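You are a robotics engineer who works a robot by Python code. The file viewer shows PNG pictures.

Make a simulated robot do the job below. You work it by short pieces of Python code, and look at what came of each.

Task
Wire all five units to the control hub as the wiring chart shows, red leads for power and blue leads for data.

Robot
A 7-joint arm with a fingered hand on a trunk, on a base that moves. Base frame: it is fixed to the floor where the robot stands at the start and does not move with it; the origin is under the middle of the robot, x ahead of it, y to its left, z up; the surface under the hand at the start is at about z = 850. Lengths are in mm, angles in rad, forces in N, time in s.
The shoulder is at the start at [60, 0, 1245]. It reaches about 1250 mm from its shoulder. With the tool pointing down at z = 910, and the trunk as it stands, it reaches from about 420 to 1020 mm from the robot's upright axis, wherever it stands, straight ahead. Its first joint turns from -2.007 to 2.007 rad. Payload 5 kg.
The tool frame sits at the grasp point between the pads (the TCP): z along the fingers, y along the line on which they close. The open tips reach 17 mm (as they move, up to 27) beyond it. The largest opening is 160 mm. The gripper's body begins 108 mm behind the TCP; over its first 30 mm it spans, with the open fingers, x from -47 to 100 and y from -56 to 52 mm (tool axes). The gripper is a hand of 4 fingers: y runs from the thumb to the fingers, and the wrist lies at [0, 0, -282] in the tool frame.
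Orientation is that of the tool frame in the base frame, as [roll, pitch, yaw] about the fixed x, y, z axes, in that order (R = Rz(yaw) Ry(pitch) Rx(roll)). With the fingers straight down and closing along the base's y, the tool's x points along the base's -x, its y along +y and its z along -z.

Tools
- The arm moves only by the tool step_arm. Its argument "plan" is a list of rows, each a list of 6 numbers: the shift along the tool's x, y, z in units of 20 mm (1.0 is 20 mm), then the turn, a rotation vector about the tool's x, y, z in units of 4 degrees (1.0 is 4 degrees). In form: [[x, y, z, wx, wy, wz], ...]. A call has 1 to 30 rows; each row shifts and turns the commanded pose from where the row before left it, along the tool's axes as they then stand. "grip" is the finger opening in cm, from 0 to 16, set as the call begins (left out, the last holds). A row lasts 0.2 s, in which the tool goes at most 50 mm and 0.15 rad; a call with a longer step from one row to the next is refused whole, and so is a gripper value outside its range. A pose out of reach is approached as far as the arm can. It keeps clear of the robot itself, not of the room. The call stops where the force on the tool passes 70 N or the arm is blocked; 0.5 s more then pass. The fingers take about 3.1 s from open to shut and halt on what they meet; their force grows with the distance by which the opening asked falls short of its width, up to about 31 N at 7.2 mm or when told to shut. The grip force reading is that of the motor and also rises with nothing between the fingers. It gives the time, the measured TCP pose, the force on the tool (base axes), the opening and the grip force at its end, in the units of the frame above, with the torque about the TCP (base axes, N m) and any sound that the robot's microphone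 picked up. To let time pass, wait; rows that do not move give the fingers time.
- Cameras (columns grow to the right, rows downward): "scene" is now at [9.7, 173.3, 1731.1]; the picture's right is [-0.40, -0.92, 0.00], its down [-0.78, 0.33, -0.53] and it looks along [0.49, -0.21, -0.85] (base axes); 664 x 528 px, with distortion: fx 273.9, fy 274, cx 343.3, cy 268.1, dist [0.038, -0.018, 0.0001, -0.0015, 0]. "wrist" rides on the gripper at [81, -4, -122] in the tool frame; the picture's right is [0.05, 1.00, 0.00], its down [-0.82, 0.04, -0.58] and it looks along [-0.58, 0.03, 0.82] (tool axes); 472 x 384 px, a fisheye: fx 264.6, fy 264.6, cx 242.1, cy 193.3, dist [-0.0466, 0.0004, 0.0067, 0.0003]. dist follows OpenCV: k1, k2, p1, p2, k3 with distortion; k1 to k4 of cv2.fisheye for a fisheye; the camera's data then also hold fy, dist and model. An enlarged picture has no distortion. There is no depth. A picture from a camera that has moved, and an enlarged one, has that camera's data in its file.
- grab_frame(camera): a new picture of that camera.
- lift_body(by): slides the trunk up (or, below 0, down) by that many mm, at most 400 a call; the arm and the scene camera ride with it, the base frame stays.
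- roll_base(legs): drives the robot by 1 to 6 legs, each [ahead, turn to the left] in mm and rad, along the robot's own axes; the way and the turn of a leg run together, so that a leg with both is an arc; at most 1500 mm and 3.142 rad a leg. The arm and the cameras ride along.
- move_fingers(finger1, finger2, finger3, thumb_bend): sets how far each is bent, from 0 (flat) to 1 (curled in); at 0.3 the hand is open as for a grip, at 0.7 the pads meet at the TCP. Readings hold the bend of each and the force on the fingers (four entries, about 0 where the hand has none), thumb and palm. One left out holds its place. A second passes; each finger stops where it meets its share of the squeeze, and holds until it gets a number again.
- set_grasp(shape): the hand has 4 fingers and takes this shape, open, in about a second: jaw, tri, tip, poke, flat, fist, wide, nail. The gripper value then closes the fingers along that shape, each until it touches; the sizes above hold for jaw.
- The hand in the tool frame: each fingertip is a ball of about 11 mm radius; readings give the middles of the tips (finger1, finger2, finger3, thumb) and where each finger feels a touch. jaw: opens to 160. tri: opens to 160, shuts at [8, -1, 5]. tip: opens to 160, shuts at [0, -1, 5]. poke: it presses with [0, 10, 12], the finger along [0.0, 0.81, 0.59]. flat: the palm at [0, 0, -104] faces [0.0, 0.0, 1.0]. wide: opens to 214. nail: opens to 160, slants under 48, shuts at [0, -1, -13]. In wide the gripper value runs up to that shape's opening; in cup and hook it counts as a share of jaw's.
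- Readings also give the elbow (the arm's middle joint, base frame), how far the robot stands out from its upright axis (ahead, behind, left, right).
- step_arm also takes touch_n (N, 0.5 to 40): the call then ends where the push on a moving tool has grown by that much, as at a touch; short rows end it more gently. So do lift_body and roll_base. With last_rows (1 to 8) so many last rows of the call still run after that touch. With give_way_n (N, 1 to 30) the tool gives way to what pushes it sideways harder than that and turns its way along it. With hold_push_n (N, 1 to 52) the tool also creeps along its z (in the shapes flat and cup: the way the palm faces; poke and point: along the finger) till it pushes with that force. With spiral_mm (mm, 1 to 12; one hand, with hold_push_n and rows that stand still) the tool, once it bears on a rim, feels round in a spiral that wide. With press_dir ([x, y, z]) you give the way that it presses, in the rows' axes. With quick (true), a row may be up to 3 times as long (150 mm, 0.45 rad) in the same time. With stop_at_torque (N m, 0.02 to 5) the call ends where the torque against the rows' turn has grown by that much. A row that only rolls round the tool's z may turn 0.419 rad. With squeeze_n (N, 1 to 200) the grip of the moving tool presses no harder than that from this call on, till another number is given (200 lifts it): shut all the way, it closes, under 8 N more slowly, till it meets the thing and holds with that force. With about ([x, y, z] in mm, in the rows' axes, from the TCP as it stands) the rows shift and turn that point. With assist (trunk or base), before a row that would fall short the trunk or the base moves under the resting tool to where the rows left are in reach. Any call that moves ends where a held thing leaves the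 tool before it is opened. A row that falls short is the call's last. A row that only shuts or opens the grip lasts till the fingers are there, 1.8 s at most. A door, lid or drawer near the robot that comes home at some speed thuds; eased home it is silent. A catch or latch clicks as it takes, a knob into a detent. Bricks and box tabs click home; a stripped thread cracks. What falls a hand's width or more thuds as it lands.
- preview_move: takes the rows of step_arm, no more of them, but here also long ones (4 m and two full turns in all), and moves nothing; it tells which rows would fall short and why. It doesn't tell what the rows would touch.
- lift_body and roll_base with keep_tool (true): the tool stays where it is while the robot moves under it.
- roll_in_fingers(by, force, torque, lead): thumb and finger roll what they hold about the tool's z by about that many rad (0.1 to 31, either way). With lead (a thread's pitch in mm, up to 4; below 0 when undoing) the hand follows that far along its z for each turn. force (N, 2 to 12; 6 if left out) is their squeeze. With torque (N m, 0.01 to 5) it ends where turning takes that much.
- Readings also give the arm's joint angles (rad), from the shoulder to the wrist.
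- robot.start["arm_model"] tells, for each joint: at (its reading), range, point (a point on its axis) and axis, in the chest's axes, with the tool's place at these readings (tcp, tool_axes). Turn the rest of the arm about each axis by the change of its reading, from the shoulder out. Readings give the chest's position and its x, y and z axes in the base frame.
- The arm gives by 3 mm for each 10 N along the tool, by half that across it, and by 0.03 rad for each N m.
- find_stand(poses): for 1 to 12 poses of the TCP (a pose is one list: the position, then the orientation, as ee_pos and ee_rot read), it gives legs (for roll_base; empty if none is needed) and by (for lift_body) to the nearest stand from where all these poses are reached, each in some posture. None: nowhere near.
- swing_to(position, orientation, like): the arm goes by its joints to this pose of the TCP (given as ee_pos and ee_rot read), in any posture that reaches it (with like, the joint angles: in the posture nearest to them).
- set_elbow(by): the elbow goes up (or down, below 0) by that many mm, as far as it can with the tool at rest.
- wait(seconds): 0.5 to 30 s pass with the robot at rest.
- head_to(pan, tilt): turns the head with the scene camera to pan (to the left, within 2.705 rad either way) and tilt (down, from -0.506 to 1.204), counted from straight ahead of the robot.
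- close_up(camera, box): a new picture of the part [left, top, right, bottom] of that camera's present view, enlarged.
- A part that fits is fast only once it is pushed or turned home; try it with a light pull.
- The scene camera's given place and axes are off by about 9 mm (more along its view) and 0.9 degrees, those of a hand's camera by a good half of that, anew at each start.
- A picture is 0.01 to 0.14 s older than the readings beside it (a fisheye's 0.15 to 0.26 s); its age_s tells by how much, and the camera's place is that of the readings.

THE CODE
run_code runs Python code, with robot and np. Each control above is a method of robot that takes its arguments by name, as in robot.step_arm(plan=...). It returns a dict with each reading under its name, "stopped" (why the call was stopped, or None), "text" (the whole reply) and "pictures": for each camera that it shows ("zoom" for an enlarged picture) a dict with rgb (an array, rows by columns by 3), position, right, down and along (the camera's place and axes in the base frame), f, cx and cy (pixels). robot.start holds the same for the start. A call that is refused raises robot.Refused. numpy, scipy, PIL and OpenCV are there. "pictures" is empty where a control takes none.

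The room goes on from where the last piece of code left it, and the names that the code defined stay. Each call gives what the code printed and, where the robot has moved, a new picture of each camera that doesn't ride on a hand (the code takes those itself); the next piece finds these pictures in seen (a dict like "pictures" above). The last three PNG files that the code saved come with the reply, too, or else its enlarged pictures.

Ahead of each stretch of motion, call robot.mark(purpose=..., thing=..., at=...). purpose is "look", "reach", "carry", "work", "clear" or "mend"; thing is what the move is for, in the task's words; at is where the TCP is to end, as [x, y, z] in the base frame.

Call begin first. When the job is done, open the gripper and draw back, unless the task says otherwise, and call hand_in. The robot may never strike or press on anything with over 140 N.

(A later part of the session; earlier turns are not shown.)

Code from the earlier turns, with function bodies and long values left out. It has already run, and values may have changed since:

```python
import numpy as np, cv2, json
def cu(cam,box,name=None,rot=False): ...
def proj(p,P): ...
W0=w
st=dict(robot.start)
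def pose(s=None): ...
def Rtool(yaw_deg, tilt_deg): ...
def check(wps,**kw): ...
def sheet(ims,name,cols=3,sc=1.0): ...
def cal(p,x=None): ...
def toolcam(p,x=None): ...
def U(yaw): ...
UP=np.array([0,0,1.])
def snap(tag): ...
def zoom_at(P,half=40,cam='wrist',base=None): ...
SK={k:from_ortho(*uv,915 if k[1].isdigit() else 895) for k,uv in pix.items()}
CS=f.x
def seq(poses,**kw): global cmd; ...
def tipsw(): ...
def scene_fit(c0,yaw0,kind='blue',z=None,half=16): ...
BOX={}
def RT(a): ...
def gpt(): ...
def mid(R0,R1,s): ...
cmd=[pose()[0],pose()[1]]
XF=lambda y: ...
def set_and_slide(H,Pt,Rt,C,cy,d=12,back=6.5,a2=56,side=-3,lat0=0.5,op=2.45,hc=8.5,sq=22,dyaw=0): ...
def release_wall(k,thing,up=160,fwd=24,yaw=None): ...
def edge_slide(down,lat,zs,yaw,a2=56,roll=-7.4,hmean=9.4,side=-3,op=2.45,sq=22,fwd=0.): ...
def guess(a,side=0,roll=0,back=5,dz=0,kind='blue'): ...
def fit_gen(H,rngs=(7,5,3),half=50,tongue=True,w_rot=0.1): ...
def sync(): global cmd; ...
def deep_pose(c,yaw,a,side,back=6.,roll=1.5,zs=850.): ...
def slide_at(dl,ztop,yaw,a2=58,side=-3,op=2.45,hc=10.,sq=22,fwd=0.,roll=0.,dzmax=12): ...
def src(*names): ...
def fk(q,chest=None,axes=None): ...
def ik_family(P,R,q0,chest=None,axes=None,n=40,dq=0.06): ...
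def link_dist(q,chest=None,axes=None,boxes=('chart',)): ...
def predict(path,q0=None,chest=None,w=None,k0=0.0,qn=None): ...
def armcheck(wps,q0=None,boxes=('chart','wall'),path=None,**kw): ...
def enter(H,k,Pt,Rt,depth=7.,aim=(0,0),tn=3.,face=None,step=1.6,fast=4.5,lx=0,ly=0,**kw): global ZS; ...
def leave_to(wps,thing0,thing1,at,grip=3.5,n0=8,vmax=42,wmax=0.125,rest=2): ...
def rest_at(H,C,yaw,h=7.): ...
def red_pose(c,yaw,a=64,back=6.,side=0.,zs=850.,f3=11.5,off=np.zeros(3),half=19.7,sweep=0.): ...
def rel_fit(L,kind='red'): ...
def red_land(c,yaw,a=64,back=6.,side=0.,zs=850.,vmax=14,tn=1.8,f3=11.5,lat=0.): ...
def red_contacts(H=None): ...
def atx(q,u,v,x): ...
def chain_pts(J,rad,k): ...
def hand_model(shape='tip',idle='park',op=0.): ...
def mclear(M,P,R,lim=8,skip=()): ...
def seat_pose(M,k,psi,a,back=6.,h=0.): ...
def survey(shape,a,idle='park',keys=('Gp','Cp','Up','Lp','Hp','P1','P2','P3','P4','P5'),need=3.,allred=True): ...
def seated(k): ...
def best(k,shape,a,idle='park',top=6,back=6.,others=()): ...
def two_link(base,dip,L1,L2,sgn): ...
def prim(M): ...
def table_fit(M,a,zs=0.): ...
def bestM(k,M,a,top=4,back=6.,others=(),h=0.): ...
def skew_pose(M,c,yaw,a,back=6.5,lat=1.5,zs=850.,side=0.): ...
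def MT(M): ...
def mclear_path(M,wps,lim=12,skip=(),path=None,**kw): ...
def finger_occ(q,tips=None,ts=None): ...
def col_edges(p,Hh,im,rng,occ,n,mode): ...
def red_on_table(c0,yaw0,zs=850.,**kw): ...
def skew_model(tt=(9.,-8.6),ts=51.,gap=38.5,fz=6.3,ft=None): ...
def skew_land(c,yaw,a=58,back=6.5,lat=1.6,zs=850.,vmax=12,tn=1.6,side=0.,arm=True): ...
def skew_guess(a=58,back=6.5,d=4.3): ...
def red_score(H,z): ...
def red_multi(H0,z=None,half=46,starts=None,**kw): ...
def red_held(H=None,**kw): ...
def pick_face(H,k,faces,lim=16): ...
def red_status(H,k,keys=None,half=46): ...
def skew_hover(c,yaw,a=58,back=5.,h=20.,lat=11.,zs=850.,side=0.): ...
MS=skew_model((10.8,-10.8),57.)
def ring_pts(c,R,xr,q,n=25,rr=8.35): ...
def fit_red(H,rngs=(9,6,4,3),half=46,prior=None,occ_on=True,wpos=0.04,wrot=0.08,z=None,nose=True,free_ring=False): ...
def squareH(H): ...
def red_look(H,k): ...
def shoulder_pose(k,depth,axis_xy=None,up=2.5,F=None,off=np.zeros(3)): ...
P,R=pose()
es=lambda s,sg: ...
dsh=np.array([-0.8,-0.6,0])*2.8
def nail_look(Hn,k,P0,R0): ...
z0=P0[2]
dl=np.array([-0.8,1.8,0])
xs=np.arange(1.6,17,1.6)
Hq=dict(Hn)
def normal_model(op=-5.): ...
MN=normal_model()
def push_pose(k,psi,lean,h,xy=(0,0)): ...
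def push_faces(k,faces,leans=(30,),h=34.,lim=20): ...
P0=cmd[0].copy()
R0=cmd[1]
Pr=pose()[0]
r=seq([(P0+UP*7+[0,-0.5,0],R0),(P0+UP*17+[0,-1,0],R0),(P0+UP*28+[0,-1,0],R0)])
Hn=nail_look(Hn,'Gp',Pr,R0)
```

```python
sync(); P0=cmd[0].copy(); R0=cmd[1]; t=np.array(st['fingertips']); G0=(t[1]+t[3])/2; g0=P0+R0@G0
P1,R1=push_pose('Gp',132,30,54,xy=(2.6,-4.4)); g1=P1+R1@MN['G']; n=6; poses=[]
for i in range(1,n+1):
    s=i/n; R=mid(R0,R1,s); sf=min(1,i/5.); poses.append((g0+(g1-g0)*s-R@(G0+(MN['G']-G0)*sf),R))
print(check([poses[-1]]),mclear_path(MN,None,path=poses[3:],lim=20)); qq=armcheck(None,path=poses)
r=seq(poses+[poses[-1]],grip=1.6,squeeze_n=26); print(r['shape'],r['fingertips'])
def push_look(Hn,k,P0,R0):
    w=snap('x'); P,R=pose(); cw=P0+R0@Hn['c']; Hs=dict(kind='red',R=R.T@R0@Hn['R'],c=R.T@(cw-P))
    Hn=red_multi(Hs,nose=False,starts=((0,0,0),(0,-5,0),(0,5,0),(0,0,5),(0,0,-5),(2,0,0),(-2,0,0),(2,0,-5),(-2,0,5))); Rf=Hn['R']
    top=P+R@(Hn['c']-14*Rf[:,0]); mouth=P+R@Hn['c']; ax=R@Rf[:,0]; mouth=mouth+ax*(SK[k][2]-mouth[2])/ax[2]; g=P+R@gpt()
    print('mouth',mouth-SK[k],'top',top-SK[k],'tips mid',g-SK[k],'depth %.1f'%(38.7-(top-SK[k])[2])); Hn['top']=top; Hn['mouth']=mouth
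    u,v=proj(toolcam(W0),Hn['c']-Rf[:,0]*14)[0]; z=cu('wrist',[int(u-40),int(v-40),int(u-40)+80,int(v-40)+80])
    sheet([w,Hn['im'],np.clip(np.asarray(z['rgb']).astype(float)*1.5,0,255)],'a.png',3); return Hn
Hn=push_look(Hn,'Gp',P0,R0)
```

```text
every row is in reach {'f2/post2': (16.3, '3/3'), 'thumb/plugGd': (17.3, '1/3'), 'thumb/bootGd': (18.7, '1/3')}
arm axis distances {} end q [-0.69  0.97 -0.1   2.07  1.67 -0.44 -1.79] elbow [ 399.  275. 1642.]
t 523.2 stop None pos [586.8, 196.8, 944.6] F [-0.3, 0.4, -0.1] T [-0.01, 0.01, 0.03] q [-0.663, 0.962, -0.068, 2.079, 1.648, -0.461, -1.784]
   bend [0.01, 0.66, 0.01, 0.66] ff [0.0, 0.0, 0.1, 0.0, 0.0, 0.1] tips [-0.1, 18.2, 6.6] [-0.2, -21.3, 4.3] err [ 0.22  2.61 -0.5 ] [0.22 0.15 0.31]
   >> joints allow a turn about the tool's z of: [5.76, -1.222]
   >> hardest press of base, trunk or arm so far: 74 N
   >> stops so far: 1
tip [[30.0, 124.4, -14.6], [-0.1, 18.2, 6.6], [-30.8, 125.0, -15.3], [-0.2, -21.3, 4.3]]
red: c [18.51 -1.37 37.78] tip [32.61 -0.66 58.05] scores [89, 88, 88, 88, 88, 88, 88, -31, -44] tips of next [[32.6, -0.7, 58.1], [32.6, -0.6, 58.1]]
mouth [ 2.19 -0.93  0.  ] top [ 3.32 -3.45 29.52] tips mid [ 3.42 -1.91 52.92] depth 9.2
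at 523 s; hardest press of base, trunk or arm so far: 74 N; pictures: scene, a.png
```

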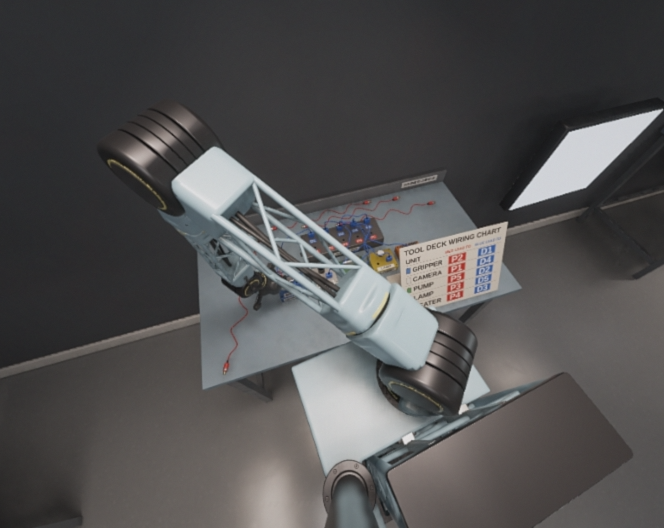

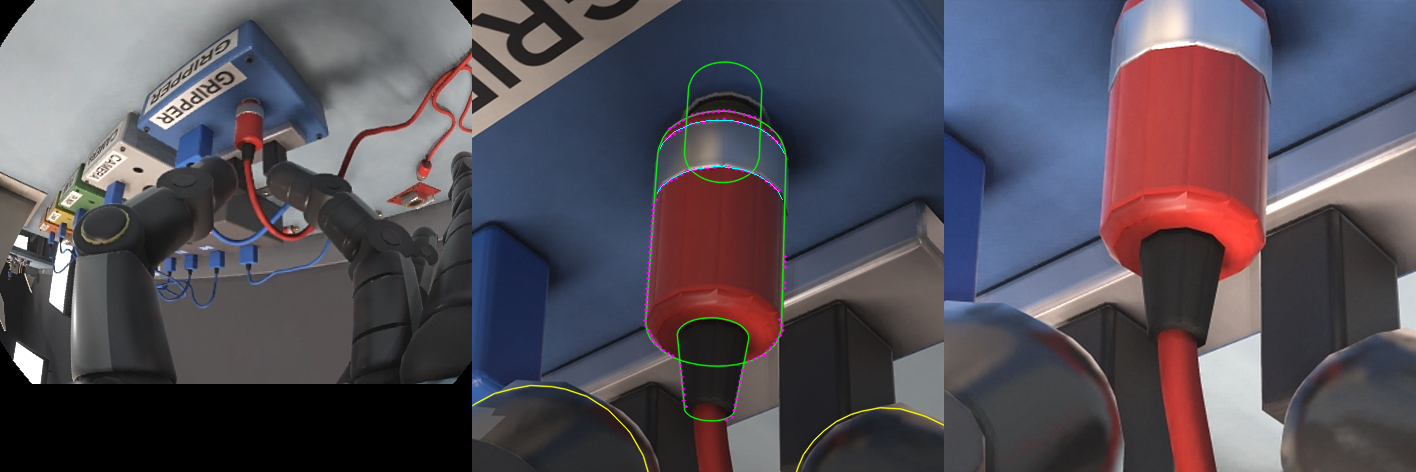

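```python
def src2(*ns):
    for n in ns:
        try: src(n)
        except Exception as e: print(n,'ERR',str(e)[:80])
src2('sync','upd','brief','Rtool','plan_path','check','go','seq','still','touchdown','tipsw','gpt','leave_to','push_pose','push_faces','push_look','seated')
```

```text
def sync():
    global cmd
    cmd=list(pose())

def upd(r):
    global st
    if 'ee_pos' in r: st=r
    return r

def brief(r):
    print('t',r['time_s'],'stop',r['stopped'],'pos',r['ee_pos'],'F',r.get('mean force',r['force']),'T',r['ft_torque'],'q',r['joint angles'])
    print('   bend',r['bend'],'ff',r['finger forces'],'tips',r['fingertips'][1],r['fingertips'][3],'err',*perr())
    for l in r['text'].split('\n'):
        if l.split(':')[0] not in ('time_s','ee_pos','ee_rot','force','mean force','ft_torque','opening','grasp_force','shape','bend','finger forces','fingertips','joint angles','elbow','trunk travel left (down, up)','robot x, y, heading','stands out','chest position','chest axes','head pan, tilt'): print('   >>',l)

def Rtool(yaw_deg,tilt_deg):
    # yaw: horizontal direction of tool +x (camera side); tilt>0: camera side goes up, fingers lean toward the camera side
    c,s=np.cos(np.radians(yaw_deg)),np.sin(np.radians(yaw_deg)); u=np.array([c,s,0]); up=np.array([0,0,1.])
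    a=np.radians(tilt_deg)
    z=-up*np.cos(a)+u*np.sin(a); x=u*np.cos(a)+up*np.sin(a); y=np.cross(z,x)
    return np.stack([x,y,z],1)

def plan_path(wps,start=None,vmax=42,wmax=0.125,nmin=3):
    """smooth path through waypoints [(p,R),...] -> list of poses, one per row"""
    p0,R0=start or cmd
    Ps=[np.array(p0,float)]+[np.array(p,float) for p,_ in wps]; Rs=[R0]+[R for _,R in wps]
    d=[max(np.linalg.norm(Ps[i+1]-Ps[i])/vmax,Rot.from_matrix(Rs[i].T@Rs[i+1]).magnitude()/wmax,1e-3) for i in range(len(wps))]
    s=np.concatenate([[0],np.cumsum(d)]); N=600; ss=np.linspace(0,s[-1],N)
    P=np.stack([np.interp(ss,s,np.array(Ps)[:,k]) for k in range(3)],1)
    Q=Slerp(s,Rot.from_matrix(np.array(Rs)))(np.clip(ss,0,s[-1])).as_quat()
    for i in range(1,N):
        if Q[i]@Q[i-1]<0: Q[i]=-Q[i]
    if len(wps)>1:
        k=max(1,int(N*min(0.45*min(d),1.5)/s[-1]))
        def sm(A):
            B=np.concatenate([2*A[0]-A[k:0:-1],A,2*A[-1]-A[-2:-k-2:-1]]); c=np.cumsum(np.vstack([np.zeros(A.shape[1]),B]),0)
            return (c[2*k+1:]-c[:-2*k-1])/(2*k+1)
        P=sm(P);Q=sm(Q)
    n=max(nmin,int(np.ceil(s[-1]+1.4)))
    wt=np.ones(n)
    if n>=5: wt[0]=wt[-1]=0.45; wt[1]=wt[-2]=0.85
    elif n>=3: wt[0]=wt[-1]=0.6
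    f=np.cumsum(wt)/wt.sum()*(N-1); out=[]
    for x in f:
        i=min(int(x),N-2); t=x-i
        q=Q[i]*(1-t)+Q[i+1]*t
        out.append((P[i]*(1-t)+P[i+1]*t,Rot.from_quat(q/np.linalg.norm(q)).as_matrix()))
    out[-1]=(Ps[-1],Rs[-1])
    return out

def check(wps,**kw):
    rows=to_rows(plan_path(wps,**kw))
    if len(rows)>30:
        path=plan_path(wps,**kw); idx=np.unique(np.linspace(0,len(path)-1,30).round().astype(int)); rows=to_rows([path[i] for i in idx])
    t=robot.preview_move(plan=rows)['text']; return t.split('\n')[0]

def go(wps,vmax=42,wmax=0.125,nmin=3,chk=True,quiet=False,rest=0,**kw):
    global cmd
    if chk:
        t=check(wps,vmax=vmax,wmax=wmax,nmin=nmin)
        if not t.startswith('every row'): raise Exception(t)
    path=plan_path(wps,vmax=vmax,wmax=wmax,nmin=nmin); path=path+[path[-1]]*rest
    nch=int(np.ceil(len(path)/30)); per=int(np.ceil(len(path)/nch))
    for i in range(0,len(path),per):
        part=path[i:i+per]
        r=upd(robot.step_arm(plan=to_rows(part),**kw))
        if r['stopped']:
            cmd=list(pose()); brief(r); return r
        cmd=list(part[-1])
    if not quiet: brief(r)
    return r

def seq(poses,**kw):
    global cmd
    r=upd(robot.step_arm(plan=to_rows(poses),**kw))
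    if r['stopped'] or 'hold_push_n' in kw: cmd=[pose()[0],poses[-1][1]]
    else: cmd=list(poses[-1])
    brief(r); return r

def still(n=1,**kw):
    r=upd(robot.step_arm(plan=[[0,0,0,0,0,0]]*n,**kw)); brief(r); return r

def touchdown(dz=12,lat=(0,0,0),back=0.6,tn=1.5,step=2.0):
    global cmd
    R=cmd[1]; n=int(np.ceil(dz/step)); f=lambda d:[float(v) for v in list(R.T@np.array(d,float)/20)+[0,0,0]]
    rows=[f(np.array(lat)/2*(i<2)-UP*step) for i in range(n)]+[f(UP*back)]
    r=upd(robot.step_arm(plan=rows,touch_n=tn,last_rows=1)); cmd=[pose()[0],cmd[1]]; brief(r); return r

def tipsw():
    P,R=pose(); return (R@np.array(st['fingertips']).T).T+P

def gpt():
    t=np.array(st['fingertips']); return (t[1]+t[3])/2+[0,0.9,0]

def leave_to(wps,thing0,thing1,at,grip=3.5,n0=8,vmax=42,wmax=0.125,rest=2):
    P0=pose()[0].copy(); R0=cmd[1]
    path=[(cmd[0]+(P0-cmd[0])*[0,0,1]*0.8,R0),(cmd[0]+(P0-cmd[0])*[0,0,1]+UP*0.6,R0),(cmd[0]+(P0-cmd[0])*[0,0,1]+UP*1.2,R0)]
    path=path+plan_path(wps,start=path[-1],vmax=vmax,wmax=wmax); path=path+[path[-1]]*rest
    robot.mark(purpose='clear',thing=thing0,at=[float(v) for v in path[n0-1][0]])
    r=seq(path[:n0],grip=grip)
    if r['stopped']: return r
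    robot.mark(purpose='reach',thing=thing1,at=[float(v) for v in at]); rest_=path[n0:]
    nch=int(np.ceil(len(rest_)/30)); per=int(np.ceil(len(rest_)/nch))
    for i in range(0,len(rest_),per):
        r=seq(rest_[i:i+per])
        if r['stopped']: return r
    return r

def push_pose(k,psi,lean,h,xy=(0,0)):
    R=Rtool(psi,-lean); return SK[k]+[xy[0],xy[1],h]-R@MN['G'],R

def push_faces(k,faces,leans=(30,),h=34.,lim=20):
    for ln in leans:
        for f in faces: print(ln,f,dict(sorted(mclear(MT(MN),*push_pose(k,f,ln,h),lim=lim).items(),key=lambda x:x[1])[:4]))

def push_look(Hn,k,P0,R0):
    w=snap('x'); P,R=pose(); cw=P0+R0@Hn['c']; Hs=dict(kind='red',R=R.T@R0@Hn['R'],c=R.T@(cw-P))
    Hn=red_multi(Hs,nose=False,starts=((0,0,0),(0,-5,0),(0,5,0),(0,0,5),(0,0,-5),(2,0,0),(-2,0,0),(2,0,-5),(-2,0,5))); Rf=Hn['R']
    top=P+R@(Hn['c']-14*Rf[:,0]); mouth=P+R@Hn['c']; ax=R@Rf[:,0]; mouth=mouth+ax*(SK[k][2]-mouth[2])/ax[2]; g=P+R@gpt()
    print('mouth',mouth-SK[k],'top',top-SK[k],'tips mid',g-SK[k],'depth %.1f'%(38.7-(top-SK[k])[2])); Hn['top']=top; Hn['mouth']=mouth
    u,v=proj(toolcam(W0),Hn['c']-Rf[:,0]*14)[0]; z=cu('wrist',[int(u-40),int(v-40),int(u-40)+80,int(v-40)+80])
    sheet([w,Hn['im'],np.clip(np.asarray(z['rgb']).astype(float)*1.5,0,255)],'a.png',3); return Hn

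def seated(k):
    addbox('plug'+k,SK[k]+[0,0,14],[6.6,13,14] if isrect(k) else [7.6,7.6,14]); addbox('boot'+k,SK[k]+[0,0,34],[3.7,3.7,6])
at 523 s; hardest press of base, trunk or arm so far: 74 N; pictures: none, as the robot has not moved
```

```python
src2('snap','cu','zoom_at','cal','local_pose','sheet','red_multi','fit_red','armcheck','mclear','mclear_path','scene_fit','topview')
P,R=pose(); 
Hn2=push_look(Hn,'Gp',P,R)
print(st['fingertips'], MN['G'])
```

```text
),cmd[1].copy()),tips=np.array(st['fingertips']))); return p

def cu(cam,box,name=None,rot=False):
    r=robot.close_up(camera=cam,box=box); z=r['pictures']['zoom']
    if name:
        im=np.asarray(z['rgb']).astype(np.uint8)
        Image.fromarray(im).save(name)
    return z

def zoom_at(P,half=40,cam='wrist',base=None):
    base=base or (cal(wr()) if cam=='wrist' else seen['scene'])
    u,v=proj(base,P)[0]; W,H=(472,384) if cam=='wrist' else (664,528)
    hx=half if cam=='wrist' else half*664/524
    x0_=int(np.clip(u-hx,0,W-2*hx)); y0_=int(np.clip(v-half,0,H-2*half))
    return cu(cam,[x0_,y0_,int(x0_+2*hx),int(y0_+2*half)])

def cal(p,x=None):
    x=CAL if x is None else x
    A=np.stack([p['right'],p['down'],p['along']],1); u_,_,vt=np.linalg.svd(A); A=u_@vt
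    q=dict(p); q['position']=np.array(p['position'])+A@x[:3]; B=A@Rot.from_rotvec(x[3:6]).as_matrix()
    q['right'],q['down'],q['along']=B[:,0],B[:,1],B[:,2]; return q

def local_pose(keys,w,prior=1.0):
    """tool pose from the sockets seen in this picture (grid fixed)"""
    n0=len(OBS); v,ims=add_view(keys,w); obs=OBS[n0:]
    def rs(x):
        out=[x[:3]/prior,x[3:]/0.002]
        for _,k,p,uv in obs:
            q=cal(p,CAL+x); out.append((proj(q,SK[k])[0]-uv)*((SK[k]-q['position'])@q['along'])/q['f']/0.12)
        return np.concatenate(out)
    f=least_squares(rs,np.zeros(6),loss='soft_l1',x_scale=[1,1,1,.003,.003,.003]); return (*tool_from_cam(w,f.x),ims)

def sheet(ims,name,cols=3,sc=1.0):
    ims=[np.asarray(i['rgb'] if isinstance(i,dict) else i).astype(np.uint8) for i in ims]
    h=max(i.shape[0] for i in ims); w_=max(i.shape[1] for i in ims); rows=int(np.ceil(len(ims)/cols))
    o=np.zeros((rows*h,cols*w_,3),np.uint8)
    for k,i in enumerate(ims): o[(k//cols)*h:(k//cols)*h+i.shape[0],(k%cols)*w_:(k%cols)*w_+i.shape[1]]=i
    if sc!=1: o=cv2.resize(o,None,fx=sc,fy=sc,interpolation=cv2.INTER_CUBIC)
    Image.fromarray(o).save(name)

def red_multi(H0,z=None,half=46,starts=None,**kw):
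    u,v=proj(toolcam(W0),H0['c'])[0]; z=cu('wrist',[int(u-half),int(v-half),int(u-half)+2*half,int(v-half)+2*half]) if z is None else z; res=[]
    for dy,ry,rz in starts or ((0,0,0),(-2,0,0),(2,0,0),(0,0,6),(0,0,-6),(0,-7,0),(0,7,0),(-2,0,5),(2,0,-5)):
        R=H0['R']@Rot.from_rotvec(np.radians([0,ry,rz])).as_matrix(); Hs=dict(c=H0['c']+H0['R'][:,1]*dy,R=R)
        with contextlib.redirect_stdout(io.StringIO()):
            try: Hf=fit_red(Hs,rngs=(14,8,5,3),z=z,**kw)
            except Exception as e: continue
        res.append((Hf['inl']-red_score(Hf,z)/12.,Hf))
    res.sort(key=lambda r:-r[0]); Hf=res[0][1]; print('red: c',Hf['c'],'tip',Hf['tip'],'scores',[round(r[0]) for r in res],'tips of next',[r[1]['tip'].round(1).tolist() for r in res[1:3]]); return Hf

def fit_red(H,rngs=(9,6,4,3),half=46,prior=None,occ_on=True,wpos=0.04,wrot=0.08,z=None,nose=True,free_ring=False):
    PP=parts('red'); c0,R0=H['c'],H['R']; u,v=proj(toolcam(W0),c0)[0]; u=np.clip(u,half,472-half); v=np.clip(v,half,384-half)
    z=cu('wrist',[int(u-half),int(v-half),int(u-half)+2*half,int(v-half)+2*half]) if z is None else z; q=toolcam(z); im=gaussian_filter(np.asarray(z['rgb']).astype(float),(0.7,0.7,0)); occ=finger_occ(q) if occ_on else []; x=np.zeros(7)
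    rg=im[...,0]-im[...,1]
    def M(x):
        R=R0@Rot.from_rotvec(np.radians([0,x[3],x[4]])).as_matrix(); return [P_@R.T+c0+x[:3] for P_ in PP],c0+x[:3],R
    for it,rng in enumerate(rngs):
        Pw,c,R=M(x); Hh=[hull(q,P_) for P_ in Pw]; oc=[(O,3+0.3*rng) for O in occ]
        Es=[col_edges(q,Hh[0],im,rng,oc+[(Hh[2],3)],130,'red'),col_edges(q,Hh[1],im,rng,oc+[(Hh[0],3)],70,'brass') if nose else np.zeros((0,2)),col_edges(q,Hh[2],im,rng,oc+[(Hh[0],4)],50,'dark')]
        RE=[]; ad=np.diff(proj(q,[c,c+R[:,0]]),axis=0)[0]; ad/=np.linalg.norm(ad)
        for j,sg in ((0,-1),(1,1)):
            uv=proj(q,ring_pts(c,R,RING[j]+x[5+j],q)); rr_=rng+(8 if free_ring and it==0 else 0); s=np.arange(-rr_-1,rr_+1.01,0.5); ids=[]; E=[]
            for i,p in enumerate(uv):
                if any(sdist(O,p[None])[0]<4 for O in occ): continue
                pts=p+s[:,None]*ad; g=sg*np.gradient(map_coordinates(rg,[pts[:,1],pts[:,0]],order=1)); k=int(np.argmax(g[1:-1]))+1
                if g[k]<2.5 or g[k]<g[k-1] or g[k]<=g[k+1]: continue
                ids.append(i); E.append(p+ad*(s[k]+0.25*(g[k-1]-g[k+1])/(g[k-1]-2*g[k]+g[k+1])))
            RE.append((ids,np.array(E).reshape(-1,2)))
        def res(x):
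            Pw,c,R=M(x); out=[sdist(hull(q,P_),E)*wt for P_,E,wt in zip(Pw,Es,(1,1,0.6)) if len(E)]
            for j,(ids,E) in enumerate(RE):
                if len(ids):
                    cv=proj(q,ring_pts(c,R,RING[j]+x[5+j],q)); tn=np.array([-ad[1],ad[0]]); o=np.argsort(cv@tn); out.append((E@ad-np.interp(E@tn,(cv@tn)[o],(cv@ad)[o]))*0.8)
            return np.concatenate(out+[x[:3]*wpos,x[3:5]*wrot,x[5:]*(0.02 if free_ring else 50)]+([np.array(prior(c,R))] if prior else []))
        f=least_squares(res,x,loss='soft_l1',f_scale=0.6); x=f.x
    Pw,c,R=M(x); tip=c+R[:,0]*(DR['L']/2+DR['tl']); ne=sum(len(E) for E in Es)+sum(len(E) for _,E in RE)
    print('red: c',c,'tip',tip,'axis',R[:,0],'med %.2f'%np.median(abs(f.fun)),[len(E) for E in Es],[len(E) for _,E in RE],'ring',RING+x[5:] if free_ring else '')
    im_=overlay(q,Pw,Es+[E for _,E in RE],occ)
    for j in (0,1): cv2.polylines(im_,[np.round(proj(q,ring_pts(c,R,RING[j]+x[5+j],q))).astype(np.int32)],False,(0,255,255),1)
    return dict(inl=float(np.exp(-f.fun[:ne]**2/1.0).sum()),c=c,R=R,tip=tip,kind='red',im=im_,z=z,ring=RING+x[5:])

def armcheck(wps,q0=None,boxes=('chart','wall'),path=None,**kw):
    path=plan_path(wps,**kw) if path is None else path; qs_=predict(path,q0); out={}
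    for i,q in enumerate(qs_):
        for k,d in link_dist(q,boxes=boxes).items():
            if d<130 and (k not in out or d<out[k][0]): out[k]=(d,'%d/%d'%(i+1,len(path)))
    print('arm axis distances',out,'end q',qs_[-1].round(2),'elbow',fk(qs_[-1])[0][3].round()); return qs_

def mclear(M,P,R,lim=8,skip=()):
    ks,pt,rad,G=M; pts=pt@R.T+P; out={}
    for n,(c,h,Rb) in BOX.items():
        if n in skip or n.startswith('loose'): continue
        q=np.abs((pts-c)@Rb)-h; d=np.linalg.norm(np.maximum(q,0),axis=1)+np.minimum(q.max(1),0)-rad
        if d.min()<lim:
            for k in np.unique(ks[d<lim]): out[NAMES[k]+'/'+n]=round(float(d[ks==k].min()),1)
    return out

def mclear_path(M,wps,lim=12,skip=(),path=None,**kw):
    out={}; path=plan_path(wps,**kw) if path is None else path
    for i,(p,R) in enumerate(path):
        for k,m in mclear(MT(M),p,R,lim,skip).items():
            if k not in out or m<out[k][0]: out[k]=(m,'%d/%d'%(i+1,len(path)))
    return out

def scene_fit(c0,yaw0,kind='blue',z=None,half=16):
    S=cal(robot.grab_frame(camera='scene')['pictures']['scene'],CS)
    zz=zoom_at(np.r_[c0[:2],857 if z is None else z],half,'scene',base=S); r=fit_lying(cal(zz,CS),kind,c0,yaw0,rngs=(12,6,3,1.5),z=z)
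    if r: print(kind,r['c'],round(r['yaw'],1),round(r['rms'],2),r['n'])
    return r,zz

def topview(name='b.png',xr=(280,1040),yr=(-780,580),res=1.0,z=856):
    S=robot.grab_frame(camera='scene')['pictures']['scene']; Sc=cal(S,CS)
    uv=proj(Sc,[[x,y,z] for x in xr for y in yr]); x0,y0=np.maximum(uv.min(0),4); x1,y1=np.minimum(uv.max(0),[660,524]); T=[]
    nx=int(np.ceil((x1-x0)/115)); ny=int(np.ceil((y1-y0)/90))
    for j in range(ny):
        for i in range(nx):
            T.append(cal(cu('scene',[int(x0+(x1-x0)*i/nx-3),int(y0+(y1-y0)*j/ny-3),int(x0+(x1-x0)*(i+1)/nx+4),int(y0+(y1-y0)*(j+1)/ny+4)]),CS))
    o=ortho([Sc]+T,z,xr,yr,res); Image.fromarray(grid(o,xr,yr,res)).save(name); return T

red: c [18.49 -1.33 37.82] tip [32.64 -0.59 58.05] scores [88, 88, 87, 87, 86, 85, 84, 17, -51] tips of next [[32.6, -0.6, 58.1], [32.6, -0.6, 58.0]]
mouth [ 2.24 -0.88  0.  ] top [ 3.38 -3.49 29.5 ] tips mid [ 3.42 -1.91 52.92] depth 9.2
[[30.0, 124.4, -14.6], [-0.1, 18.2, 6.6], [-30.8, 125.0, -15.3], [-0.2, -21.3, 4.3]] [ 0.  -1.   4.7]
at 523 s; hardest press of base, trunk or arm so far: 74 N; pictures: a.png
```

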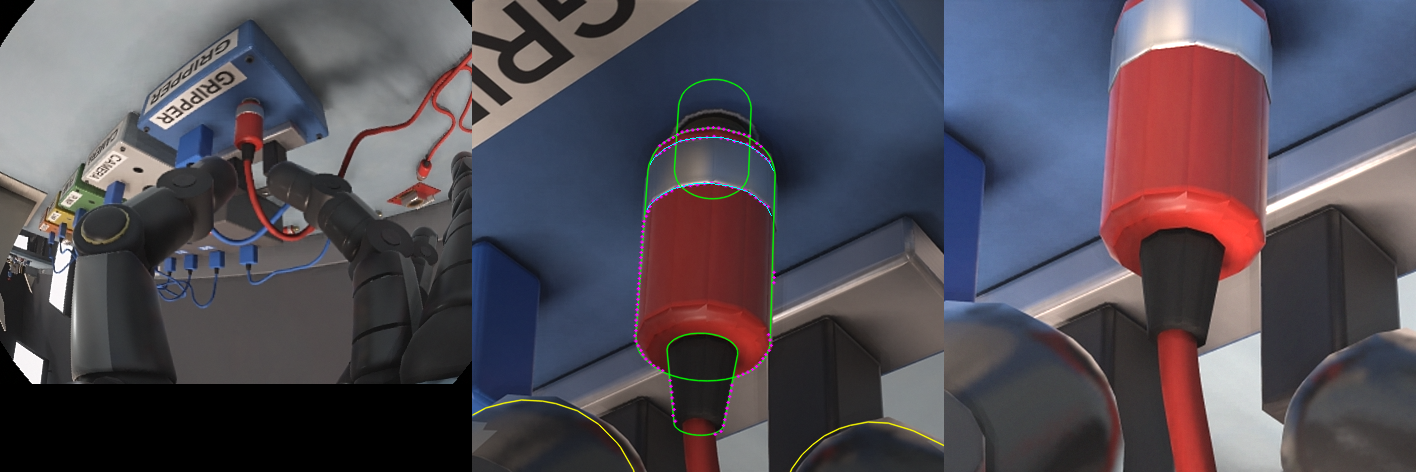

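```python
P,R=pose(); R0=cmd[1]; p0=cmd[0].copy(); ub=U(-48); ul=U(42)
robot.mark(purpose='work',thing='red plug into the GRIPPER power socket',at=[float(v) for v in p0-19*UP])
poses=[(p0+0.7*ub*s-0.4*ul*s-UP*dz,R0) for s,dz in ((0.5,3),(1,6.5),(1,10))]
poses+=[(p0+(0.7-2.0*min(1,i/5))*ub-0.4*ul-UP*(10+1.7*i),R0) for i in range(1,9)]
r=seq(poses,grip=0.75,touch_n=20)
print(r.get('touch'), (P+R@gpt()-SK['Gp']), pose()[0]+pose()[1]@gpt()-SK['Gp'])
w=snap('pushed Gp'); sheet([w,zoom_at(SK['Gp']+18*UP,46,base=cal(w)),zoom_at(SK['Gp']+3*UP,24,base=cal(w))],'a.png',3)
```

```text
t 525.9 stop None pos [585.5, 195.9, 924.3] F [0.5, -0.2, 11.3] T [-0.04, 0.01, 0.0] q [-0.672, 1.004, -0.072, 2.059, 1.604, -0.457, -1.726]
   bend [0.07, 0.7, 0.07, 0.69] ff [0.0, 7.2, 0.0, 0.0, 4.2, 0.0] tips [0.1, 11.3, 6.0] [-0.3, -14.0, 4.4] err [0.08 1.01 2.8 ] [ 0.14 -0.11  0.23]
   >> touch: [-, [4.4, 4.5, 8.5], -, [5.0, -7.2, 9.9]]
   >> joints allow a turn about the tool's z of: [5.76, -1.222]
   >> heard: snap
   >> hardest press of base, trunk or arm so far: 74 N
   >> stops so far: 1
[None, [4.4, 4.5, 8.5], None, [5.0, -7.2, 9.9]] [ 3.45 -1.65 53.11] [ 2.17 -2.56 32.82]
at 526 s; hardest press of base, trunk or arm so far: 74 N; pictures: scene, a.png
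```

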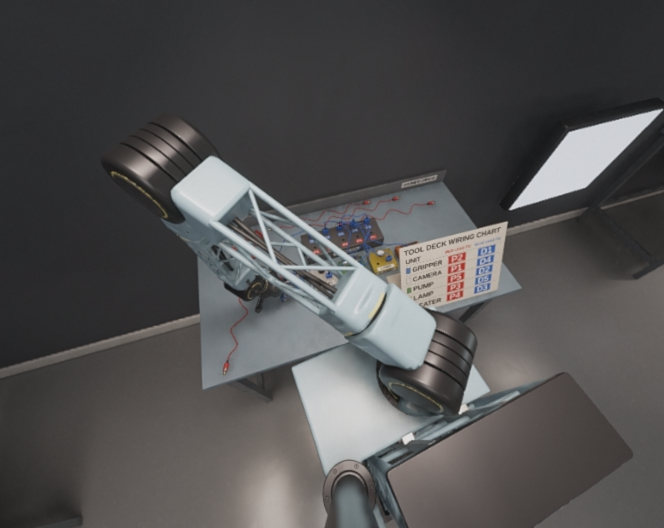

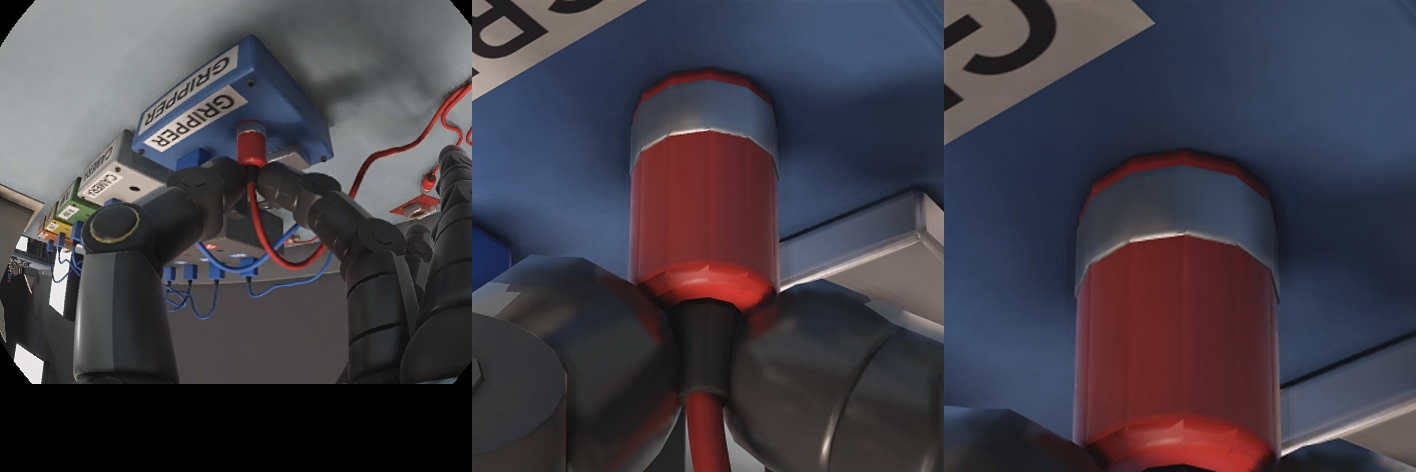

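```python
seated('Gp'); 
w=snap('x'); Wc=cal(w)
for n,c in dict(R1f=(900,350,858),R2f=(822,274,858),Rn2=(383,487,858),board=(927,245,852)).items(): print(n,proj(Wc,c)[0].round())
S=cal(robot.grab_frame(camera='scene')['pictures']['scene'],CS)
z1=cu('wrist',[330,40,472,220]); z2=cu('scene',[190,170,330,400]); z3=cu('scene',[290,180,450,300])
sheet([z1,z2,z3],'a.png',3)
print({k:(v[0].round(),v[1].round()) for k,v in BOX.items()})
```

```text
R1f [473. 186.]
R2f [426. 183.]
Rn2 [ 540. -695.]
board [416. 207.]
{'hub': (array([ 724., -117.,  881.]), array([ 64., 178.,  31.])), 'unitG': (array([594., 170., 869.]), array([48., 53., 19.])), 'post1': (array([619., 149., 904.]), array([ 7.,  6., 17.])), 'post2': (array([623., 185., 904.]), array([ 7.,  6., 17.])), 'plate': (array([620., 167., 892.]), array([12., 39.,  4.])), 'unitC': (array([579.,  36., 869.]), array([48., 53., 19.])), 'lens': (array([605.,  33., 897.]), array([12., 12., 10.])), 'unitU': (array([565., -98., 869.]), array([48., 53., 19.])), 'motor': (array([ 591., -101.,  901.]), array([14., 40., 14.])), 'unitL': (array([ 550., -233.,  869.]), array([48., 53., 19.])), 'bulb': (array([ 576., -235.,  897.]), array([14., 14., 10.])), 'unitH': (array([ 536., -367.,  869.]), array([48., 53., 19.])), 'fins': (array([ 561., -369.,  896.]), array([12., 36.,  9.])), 'backboard': (array([ 981., -120.,  885.]), array([ 10., 650.,  35.])), 'wall': (array([1105.,  -13., 1500.]), array([ 100., 2000., 1500.])), 'table': (array([ 620., -106.,  800.]), array([345., 649.,  50.])), 'board': (array([927., 245., 862.]), array([37., 37., 12.])), 'chart': (array([ 342., -411.,  987.]), array([  5., 210., 154.])), 'chartfoot': (array([ 362., -417.,  853.]), array([100., 212.,   3.])), 'plugGd': (array([579., 146., 901.]), array([ 7., 13.,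 14.])), 'looseR1f': (array([900., 350., 859.]), array([25.,  9.,  9.])), 'looseR2f': (array([822., 274., 859.]), array([25.,  9.,  9.])), 'looseRn2': (array([383., 487., 859.]), array([25.,  9.,  9.])), 'looseR3l': (array([957., 148., 859.]), array([25.,  9.,  9.])), 'looseR3r': (array([ 912., -338.,  859.]), array([25.,  9.,  9.])), 'looseR4r': (array([ 877., -490.,  859.]), array([25.,  9.,  9.])), 'looseR5l': (array([ 834., -154.,  859.]), array([25.,  9.,  9.])), 'looseR5r': (array([ 773., -637.,  859.]), array([25.,  9.,  9.])), 'looseR4l': (array([892.,  -3., 859.]), array([25.,  9.,  9.])), 'plugD1': (array([779.,  10., 925.]), array([ 7., 13., 14.])), 'plugCd': (array([565.,  12., 901.]), array([ 7., 13., 14.])), 'plugD4': (array([ 757., -187.,  925.]), array([ 7., 13., 14.])), 'plugUd': (array([ 550., -122.,  901.]), array([ 7., 13., 14.])), 'plugD2': (array([772., -56., 925.]), array([ 7., 13., 14.])), 'plugLd': (array([ 535., -256.,  901.]), array([ 7., 13., 14.])), 'plugD5': (array([ 750., -252.,  925.]), array([ 7., 13., 14.])), 'plugD3': (array([ 764., -121.,  925.]), array([ 7., 13., 14.])), 'gussetL': (array([ 406., -293.,  930.]), array([56.,  5., 80.])), 'gussetR': (array([ 379., -548.,  930.]), array([56.,  5., 80.])), 'plugHd': (array([ 521., -391.,  901.]), array([ 7., 13., 14.])), 'bootGd': (array([579., 146., 921.]), array([4., 4., 6.])), 'bootCd': (array([565.,  12., 921.]), array([4., 4., 6.])), 'bootUd': (array([ 550., -122.,  921.]), array([4., 4., 6.])), 'bootLd': (array([ 535., -256.,  921.]), array([4., 4., 6.])), 'bootHd': (array([ 521., -391.,  921.]), array([4., 4., 6.])), 'bootD1': (array([779.,  10., 945.]), array([4., 4., 6.])), 'bootD2': (array([772., -56., 945.]), array([4., 4., 6.])), 'bootD3': (array([ 764., -121.,  945.]), array([4.,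 4., 6.])), 'bootD4': (array([ 757., -187.,  945.]), array([4., 4., 6.])), 'bootD5': (array([ 750., -252.,  945.]), array([4., 4., 6.])), 'plugGp': (array([585., 196., 901.]), array([ 8.,  8., 14.])), 'bootGp': (array([585., 196., 921.]), array([4., 4., 6.]))}
at 526 s; hardest press of base, trunk or arm so far: 74 N; pictures: a.png
```

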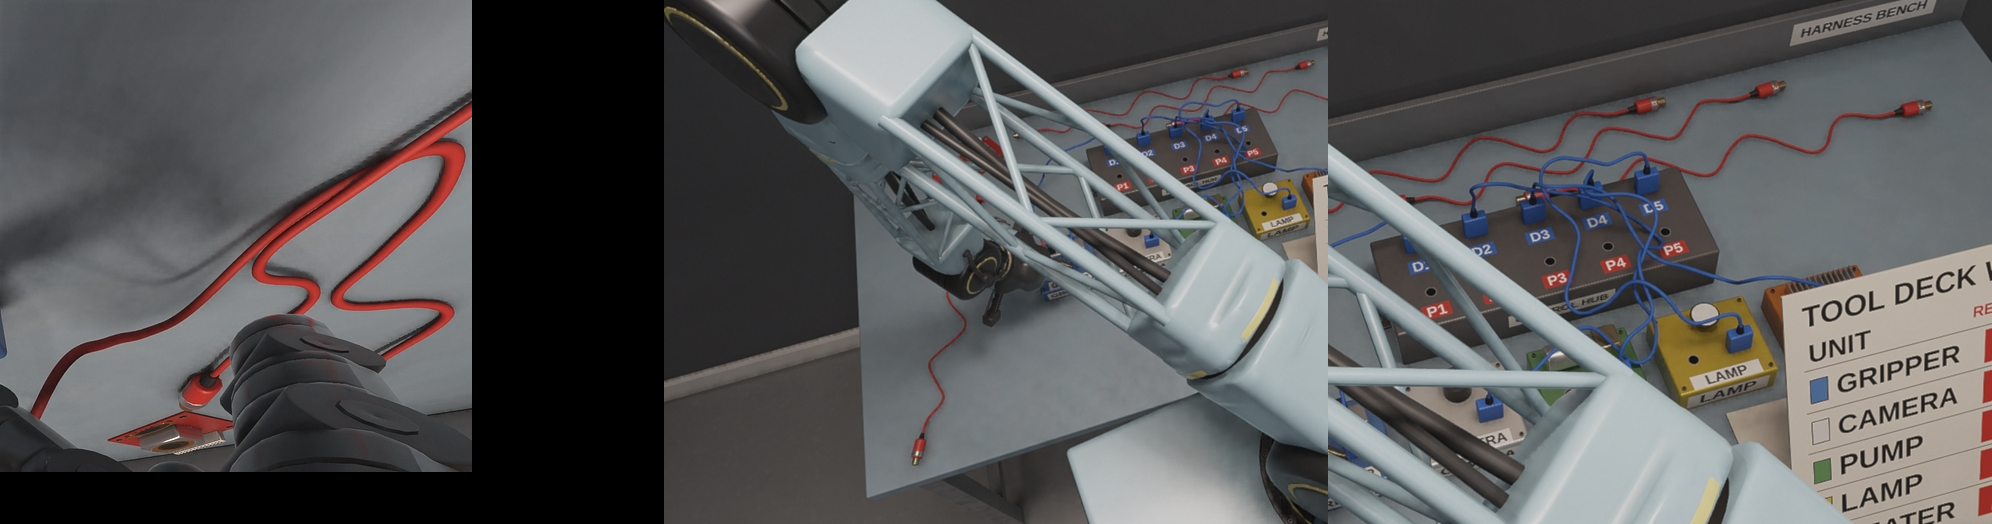

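```python
r,zz=scene_fit((383,487),160,'red')
print(r.keys()); sheet([zz,r['im']] if 'im' in r else [zz],'a.png',2)
cN=np.array(r['c']); yN=r['yaw']
Ph,Rh,Pg=skew_hover(cN,yN,58); print(Ph,Pg)
P0,R0=pose(); 
wps=[(P0+UP*35,R0),(P0+UP*95+0.25*(Ph-P0)*[1,1,0],mid(R0,Rh,0.2)),(Ph+UP*70+0.15*(P0-Ph)*[1,1,0],mid(R0,Rh,0.9)),(Ph,Rh)]
sync()
print(check(wps)); qs=armcheck(wps)
print(mclear_path(MS,wps,lim=15))
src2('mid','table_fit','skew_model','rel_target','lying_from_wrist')
```

```text
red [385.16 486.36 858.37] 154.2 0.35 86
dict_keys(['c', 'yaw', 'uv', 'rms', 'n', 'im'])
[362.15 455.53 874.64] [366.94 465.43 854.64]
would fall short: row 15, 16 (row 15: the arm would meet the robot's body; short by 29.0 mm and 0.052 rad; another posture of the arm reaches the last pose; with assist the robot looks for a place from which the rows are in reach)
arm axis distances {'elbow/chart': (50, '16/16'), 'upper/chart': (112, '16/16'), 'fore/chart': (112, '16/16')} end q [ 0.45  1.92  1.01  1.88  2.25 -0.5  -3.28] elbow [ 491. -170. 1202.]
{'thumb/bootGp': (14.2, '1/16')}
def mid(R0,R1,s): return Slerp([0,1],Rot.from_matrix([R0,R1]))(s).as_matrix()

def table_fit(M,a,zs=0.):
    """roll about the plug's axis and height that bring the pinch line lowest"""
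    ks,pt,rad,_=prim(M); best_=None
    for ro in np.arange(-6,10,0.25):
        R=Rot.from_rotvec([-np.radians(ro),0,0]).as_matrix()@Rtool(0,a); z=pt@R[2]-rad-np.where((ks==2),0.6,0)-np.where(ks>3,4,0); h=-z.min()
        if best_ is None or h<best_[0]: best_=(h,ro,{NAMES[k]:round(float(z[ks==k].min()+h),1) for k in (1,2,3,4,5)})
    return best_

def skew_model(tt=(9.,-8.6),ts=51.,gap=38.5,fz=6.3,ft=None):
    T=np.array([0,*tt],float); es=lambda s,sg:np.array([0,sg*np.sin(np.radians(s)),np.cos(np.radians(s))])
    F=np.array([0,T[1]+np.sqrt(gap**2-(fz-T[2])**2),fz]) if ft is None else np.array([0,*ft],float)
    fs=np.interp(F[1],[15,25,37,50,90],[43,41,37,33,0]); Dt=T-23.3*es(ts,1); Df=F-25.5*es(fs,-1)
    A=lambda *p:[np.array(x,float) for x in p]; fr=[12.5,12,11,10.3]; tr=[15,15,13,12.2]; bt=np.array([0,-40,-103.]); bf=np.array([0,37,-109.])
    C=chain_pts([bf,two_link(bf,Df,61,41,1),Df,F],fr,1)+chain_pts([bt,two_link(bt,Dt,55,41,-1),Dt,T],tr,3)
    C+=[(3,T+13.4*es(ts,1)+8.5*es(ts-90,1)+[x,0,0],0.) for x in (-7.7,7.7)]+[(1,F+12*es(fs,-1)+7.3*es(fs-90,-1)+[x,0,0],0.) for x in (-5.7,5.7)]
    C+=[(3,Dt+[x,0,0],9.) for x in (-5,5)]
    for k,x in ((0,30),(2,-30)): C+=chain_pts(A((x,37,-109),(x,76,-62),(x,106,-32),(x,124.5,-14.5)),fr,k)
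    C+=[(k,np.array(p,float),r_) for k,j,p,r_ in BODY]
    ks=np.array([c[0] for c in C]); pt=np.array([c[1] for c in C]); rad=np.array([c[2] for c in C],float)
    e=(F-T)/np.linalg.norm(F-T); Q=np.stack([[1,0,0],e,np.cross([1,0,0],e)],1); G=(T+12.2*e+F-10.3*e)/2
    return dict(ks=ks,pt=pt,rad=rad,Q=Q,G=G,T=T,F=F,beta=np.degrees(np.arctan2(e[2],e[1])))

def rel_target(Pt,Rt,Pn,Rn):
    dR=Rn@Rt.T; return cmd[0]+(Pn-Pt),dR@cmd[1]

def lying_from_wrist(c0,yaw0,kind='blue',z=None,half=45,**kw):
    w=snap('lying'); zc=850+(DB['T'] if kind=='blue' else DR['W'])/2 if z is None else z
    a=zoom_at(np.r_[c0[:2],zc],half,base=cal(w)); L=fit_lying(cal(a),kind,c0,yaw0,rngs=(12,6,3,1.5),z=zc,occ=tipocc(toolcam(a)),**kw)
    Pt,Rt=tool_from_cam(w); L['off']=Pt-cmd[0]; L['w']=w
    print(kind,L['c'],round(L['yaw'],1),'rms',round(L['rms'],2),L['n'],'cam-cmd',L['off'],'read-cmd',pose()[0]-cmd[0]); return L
at 526 s; hardest press of base, trunk or arm so far: 74 N; pictures: scene, a.png
```

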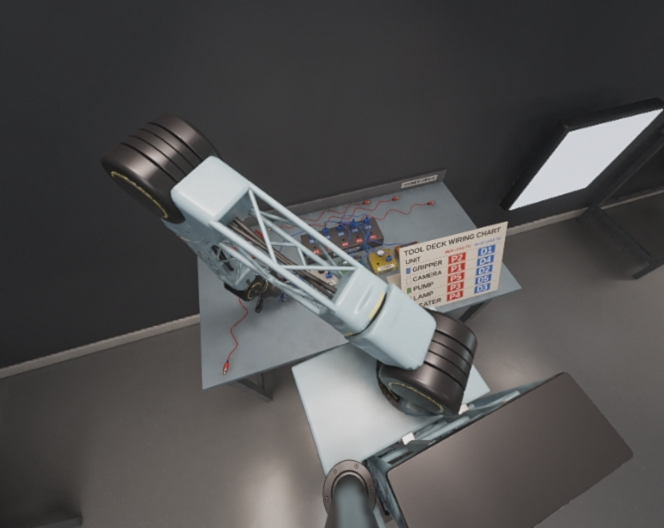

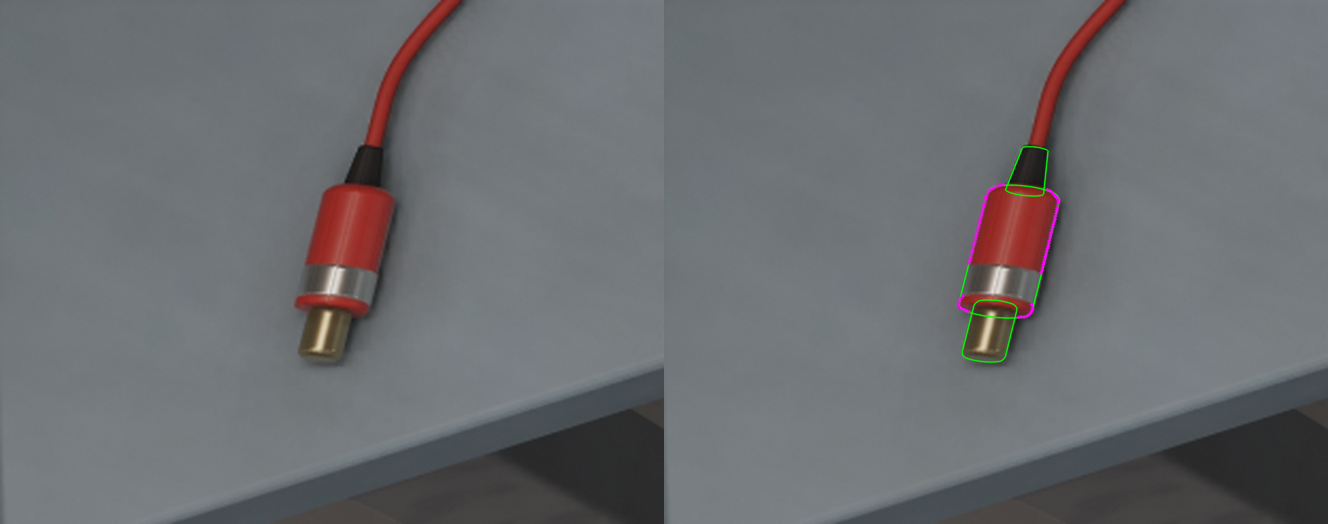

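```python
am=robot.start['arm_model']; print([j['range'] for j in am['joints']] if 'joints' in am else am)
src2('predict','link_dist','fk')
def trial(c,yaw,a=58,side=0):
    Ph,Rh,Pg=skew_hover(np.array(c,float),yaw,a,side=side)
    wps=[(P0+UP*35,R0),(P0+UP*95+0.25*(Ph-P0)*[1,1,0],mid(R0,Rh,0.2)),(Ph+UP*70+0.15*(P0-Ph)*[1,1,0],mid(R0,Rh,0.9)),(Ph,Rh)]
    print(c,yaw,a,side,check(wps)[:120]); armcheck(wps)
trial((385,486,858),154,50); trial((385,486,858),154,58,-20); trial((470,400,858),130); trial((450,420,858),140); trial((822,274,858),-22)
```

```text
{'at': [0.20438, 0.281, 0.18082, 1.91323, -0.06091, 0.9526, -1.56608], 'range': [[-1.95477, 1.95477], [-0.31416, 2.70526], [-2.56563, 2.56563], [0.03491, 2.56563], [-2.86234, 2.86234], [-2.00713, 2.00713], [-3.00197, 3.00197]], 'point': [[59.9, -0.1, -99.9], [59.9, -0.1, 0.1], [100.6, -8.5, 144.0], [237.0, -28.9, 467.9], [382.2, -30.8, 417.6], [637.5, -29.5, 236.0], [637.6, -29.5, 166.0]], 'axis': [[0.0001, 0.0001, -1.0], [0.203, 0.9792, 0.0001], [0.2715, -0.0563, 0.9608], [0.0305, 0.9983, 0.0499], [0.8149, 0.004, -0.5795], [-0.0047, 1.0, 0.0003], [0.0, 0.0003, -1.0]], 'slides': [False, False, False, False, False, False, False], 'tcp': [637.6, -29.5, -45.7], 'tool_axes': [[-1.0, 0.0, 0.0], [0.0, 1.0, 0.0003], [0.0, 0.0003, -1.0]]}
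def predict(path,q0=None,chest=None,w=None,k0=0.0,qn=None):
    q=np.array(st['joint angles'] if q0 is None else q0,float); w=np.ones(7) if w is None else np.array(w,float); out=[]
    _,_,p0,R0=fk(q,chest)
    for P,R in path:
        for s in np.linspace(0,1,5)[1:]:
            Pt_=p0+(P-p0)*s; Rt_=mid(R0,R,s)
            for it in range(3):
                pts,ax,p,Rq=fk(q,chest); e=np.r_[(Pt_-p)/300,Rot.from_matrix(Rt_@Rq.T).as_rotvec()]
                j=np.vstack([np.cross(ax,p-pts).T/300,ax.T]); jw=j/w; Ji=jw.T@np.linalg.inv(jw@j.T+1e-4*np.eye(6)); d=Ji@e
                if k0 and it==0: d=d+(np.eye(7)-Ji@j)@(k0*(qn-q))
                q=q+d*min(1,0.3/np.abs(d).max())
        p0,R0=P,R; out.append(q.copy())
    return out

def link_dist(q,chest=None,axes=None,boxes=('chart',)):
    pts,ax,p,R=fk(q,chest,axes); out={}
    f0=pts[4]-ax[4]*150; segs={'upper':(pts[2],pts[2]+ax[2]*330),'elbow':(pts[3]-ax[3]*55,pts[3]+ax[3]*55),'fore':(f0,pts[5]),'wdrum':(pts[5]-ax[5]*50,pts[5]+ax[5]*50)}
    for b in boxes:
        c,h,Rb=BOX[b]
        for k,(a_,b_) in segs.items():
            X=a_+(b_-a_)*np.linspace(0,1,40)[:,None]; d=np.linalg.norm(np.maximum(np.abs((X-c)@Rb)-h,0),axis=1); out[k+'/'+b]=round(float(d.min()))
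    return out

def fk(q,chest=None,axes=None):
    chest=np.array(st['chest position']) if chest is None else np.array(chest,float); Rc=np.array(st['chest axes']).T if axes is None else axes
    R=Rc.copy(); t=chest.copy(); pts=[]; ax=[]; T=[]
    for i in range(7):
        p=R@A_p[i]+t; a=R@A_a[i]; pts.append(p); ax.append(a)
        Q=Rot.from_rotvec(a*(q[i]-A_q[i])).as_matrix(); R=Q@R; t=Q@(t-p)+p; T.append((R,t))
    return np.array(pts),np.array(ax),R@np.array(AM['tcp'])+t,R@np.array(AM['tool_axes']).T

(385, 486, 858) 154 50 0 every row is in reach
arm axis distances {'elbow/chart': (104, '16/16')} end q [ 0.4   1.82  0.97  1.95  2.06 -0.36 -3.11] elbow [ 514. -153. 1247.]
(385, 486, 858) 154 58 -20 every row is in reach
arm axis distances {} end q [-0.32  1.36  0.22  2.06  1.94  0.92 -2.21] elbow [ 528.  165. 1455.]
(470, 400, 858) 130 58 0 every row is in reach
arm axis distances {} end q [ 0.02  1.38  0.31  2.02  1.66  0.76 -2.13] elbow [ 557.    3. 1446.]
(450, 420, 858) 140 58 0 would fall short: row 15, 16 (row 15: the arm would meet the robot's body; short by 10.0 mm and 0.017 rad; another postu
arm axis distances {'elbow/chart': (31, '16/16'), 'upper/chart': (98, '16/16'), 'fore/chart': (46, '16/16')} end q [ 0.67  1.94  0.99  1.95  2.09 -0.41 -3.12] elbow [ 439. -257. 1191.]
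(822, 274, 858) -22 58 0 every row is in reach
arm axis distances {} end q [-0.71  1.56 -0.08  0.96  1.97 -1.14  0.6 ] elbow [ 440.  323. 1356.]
at 526 s; hardest press of base, trunk or arm so far: 74 N; pictures: scene
```

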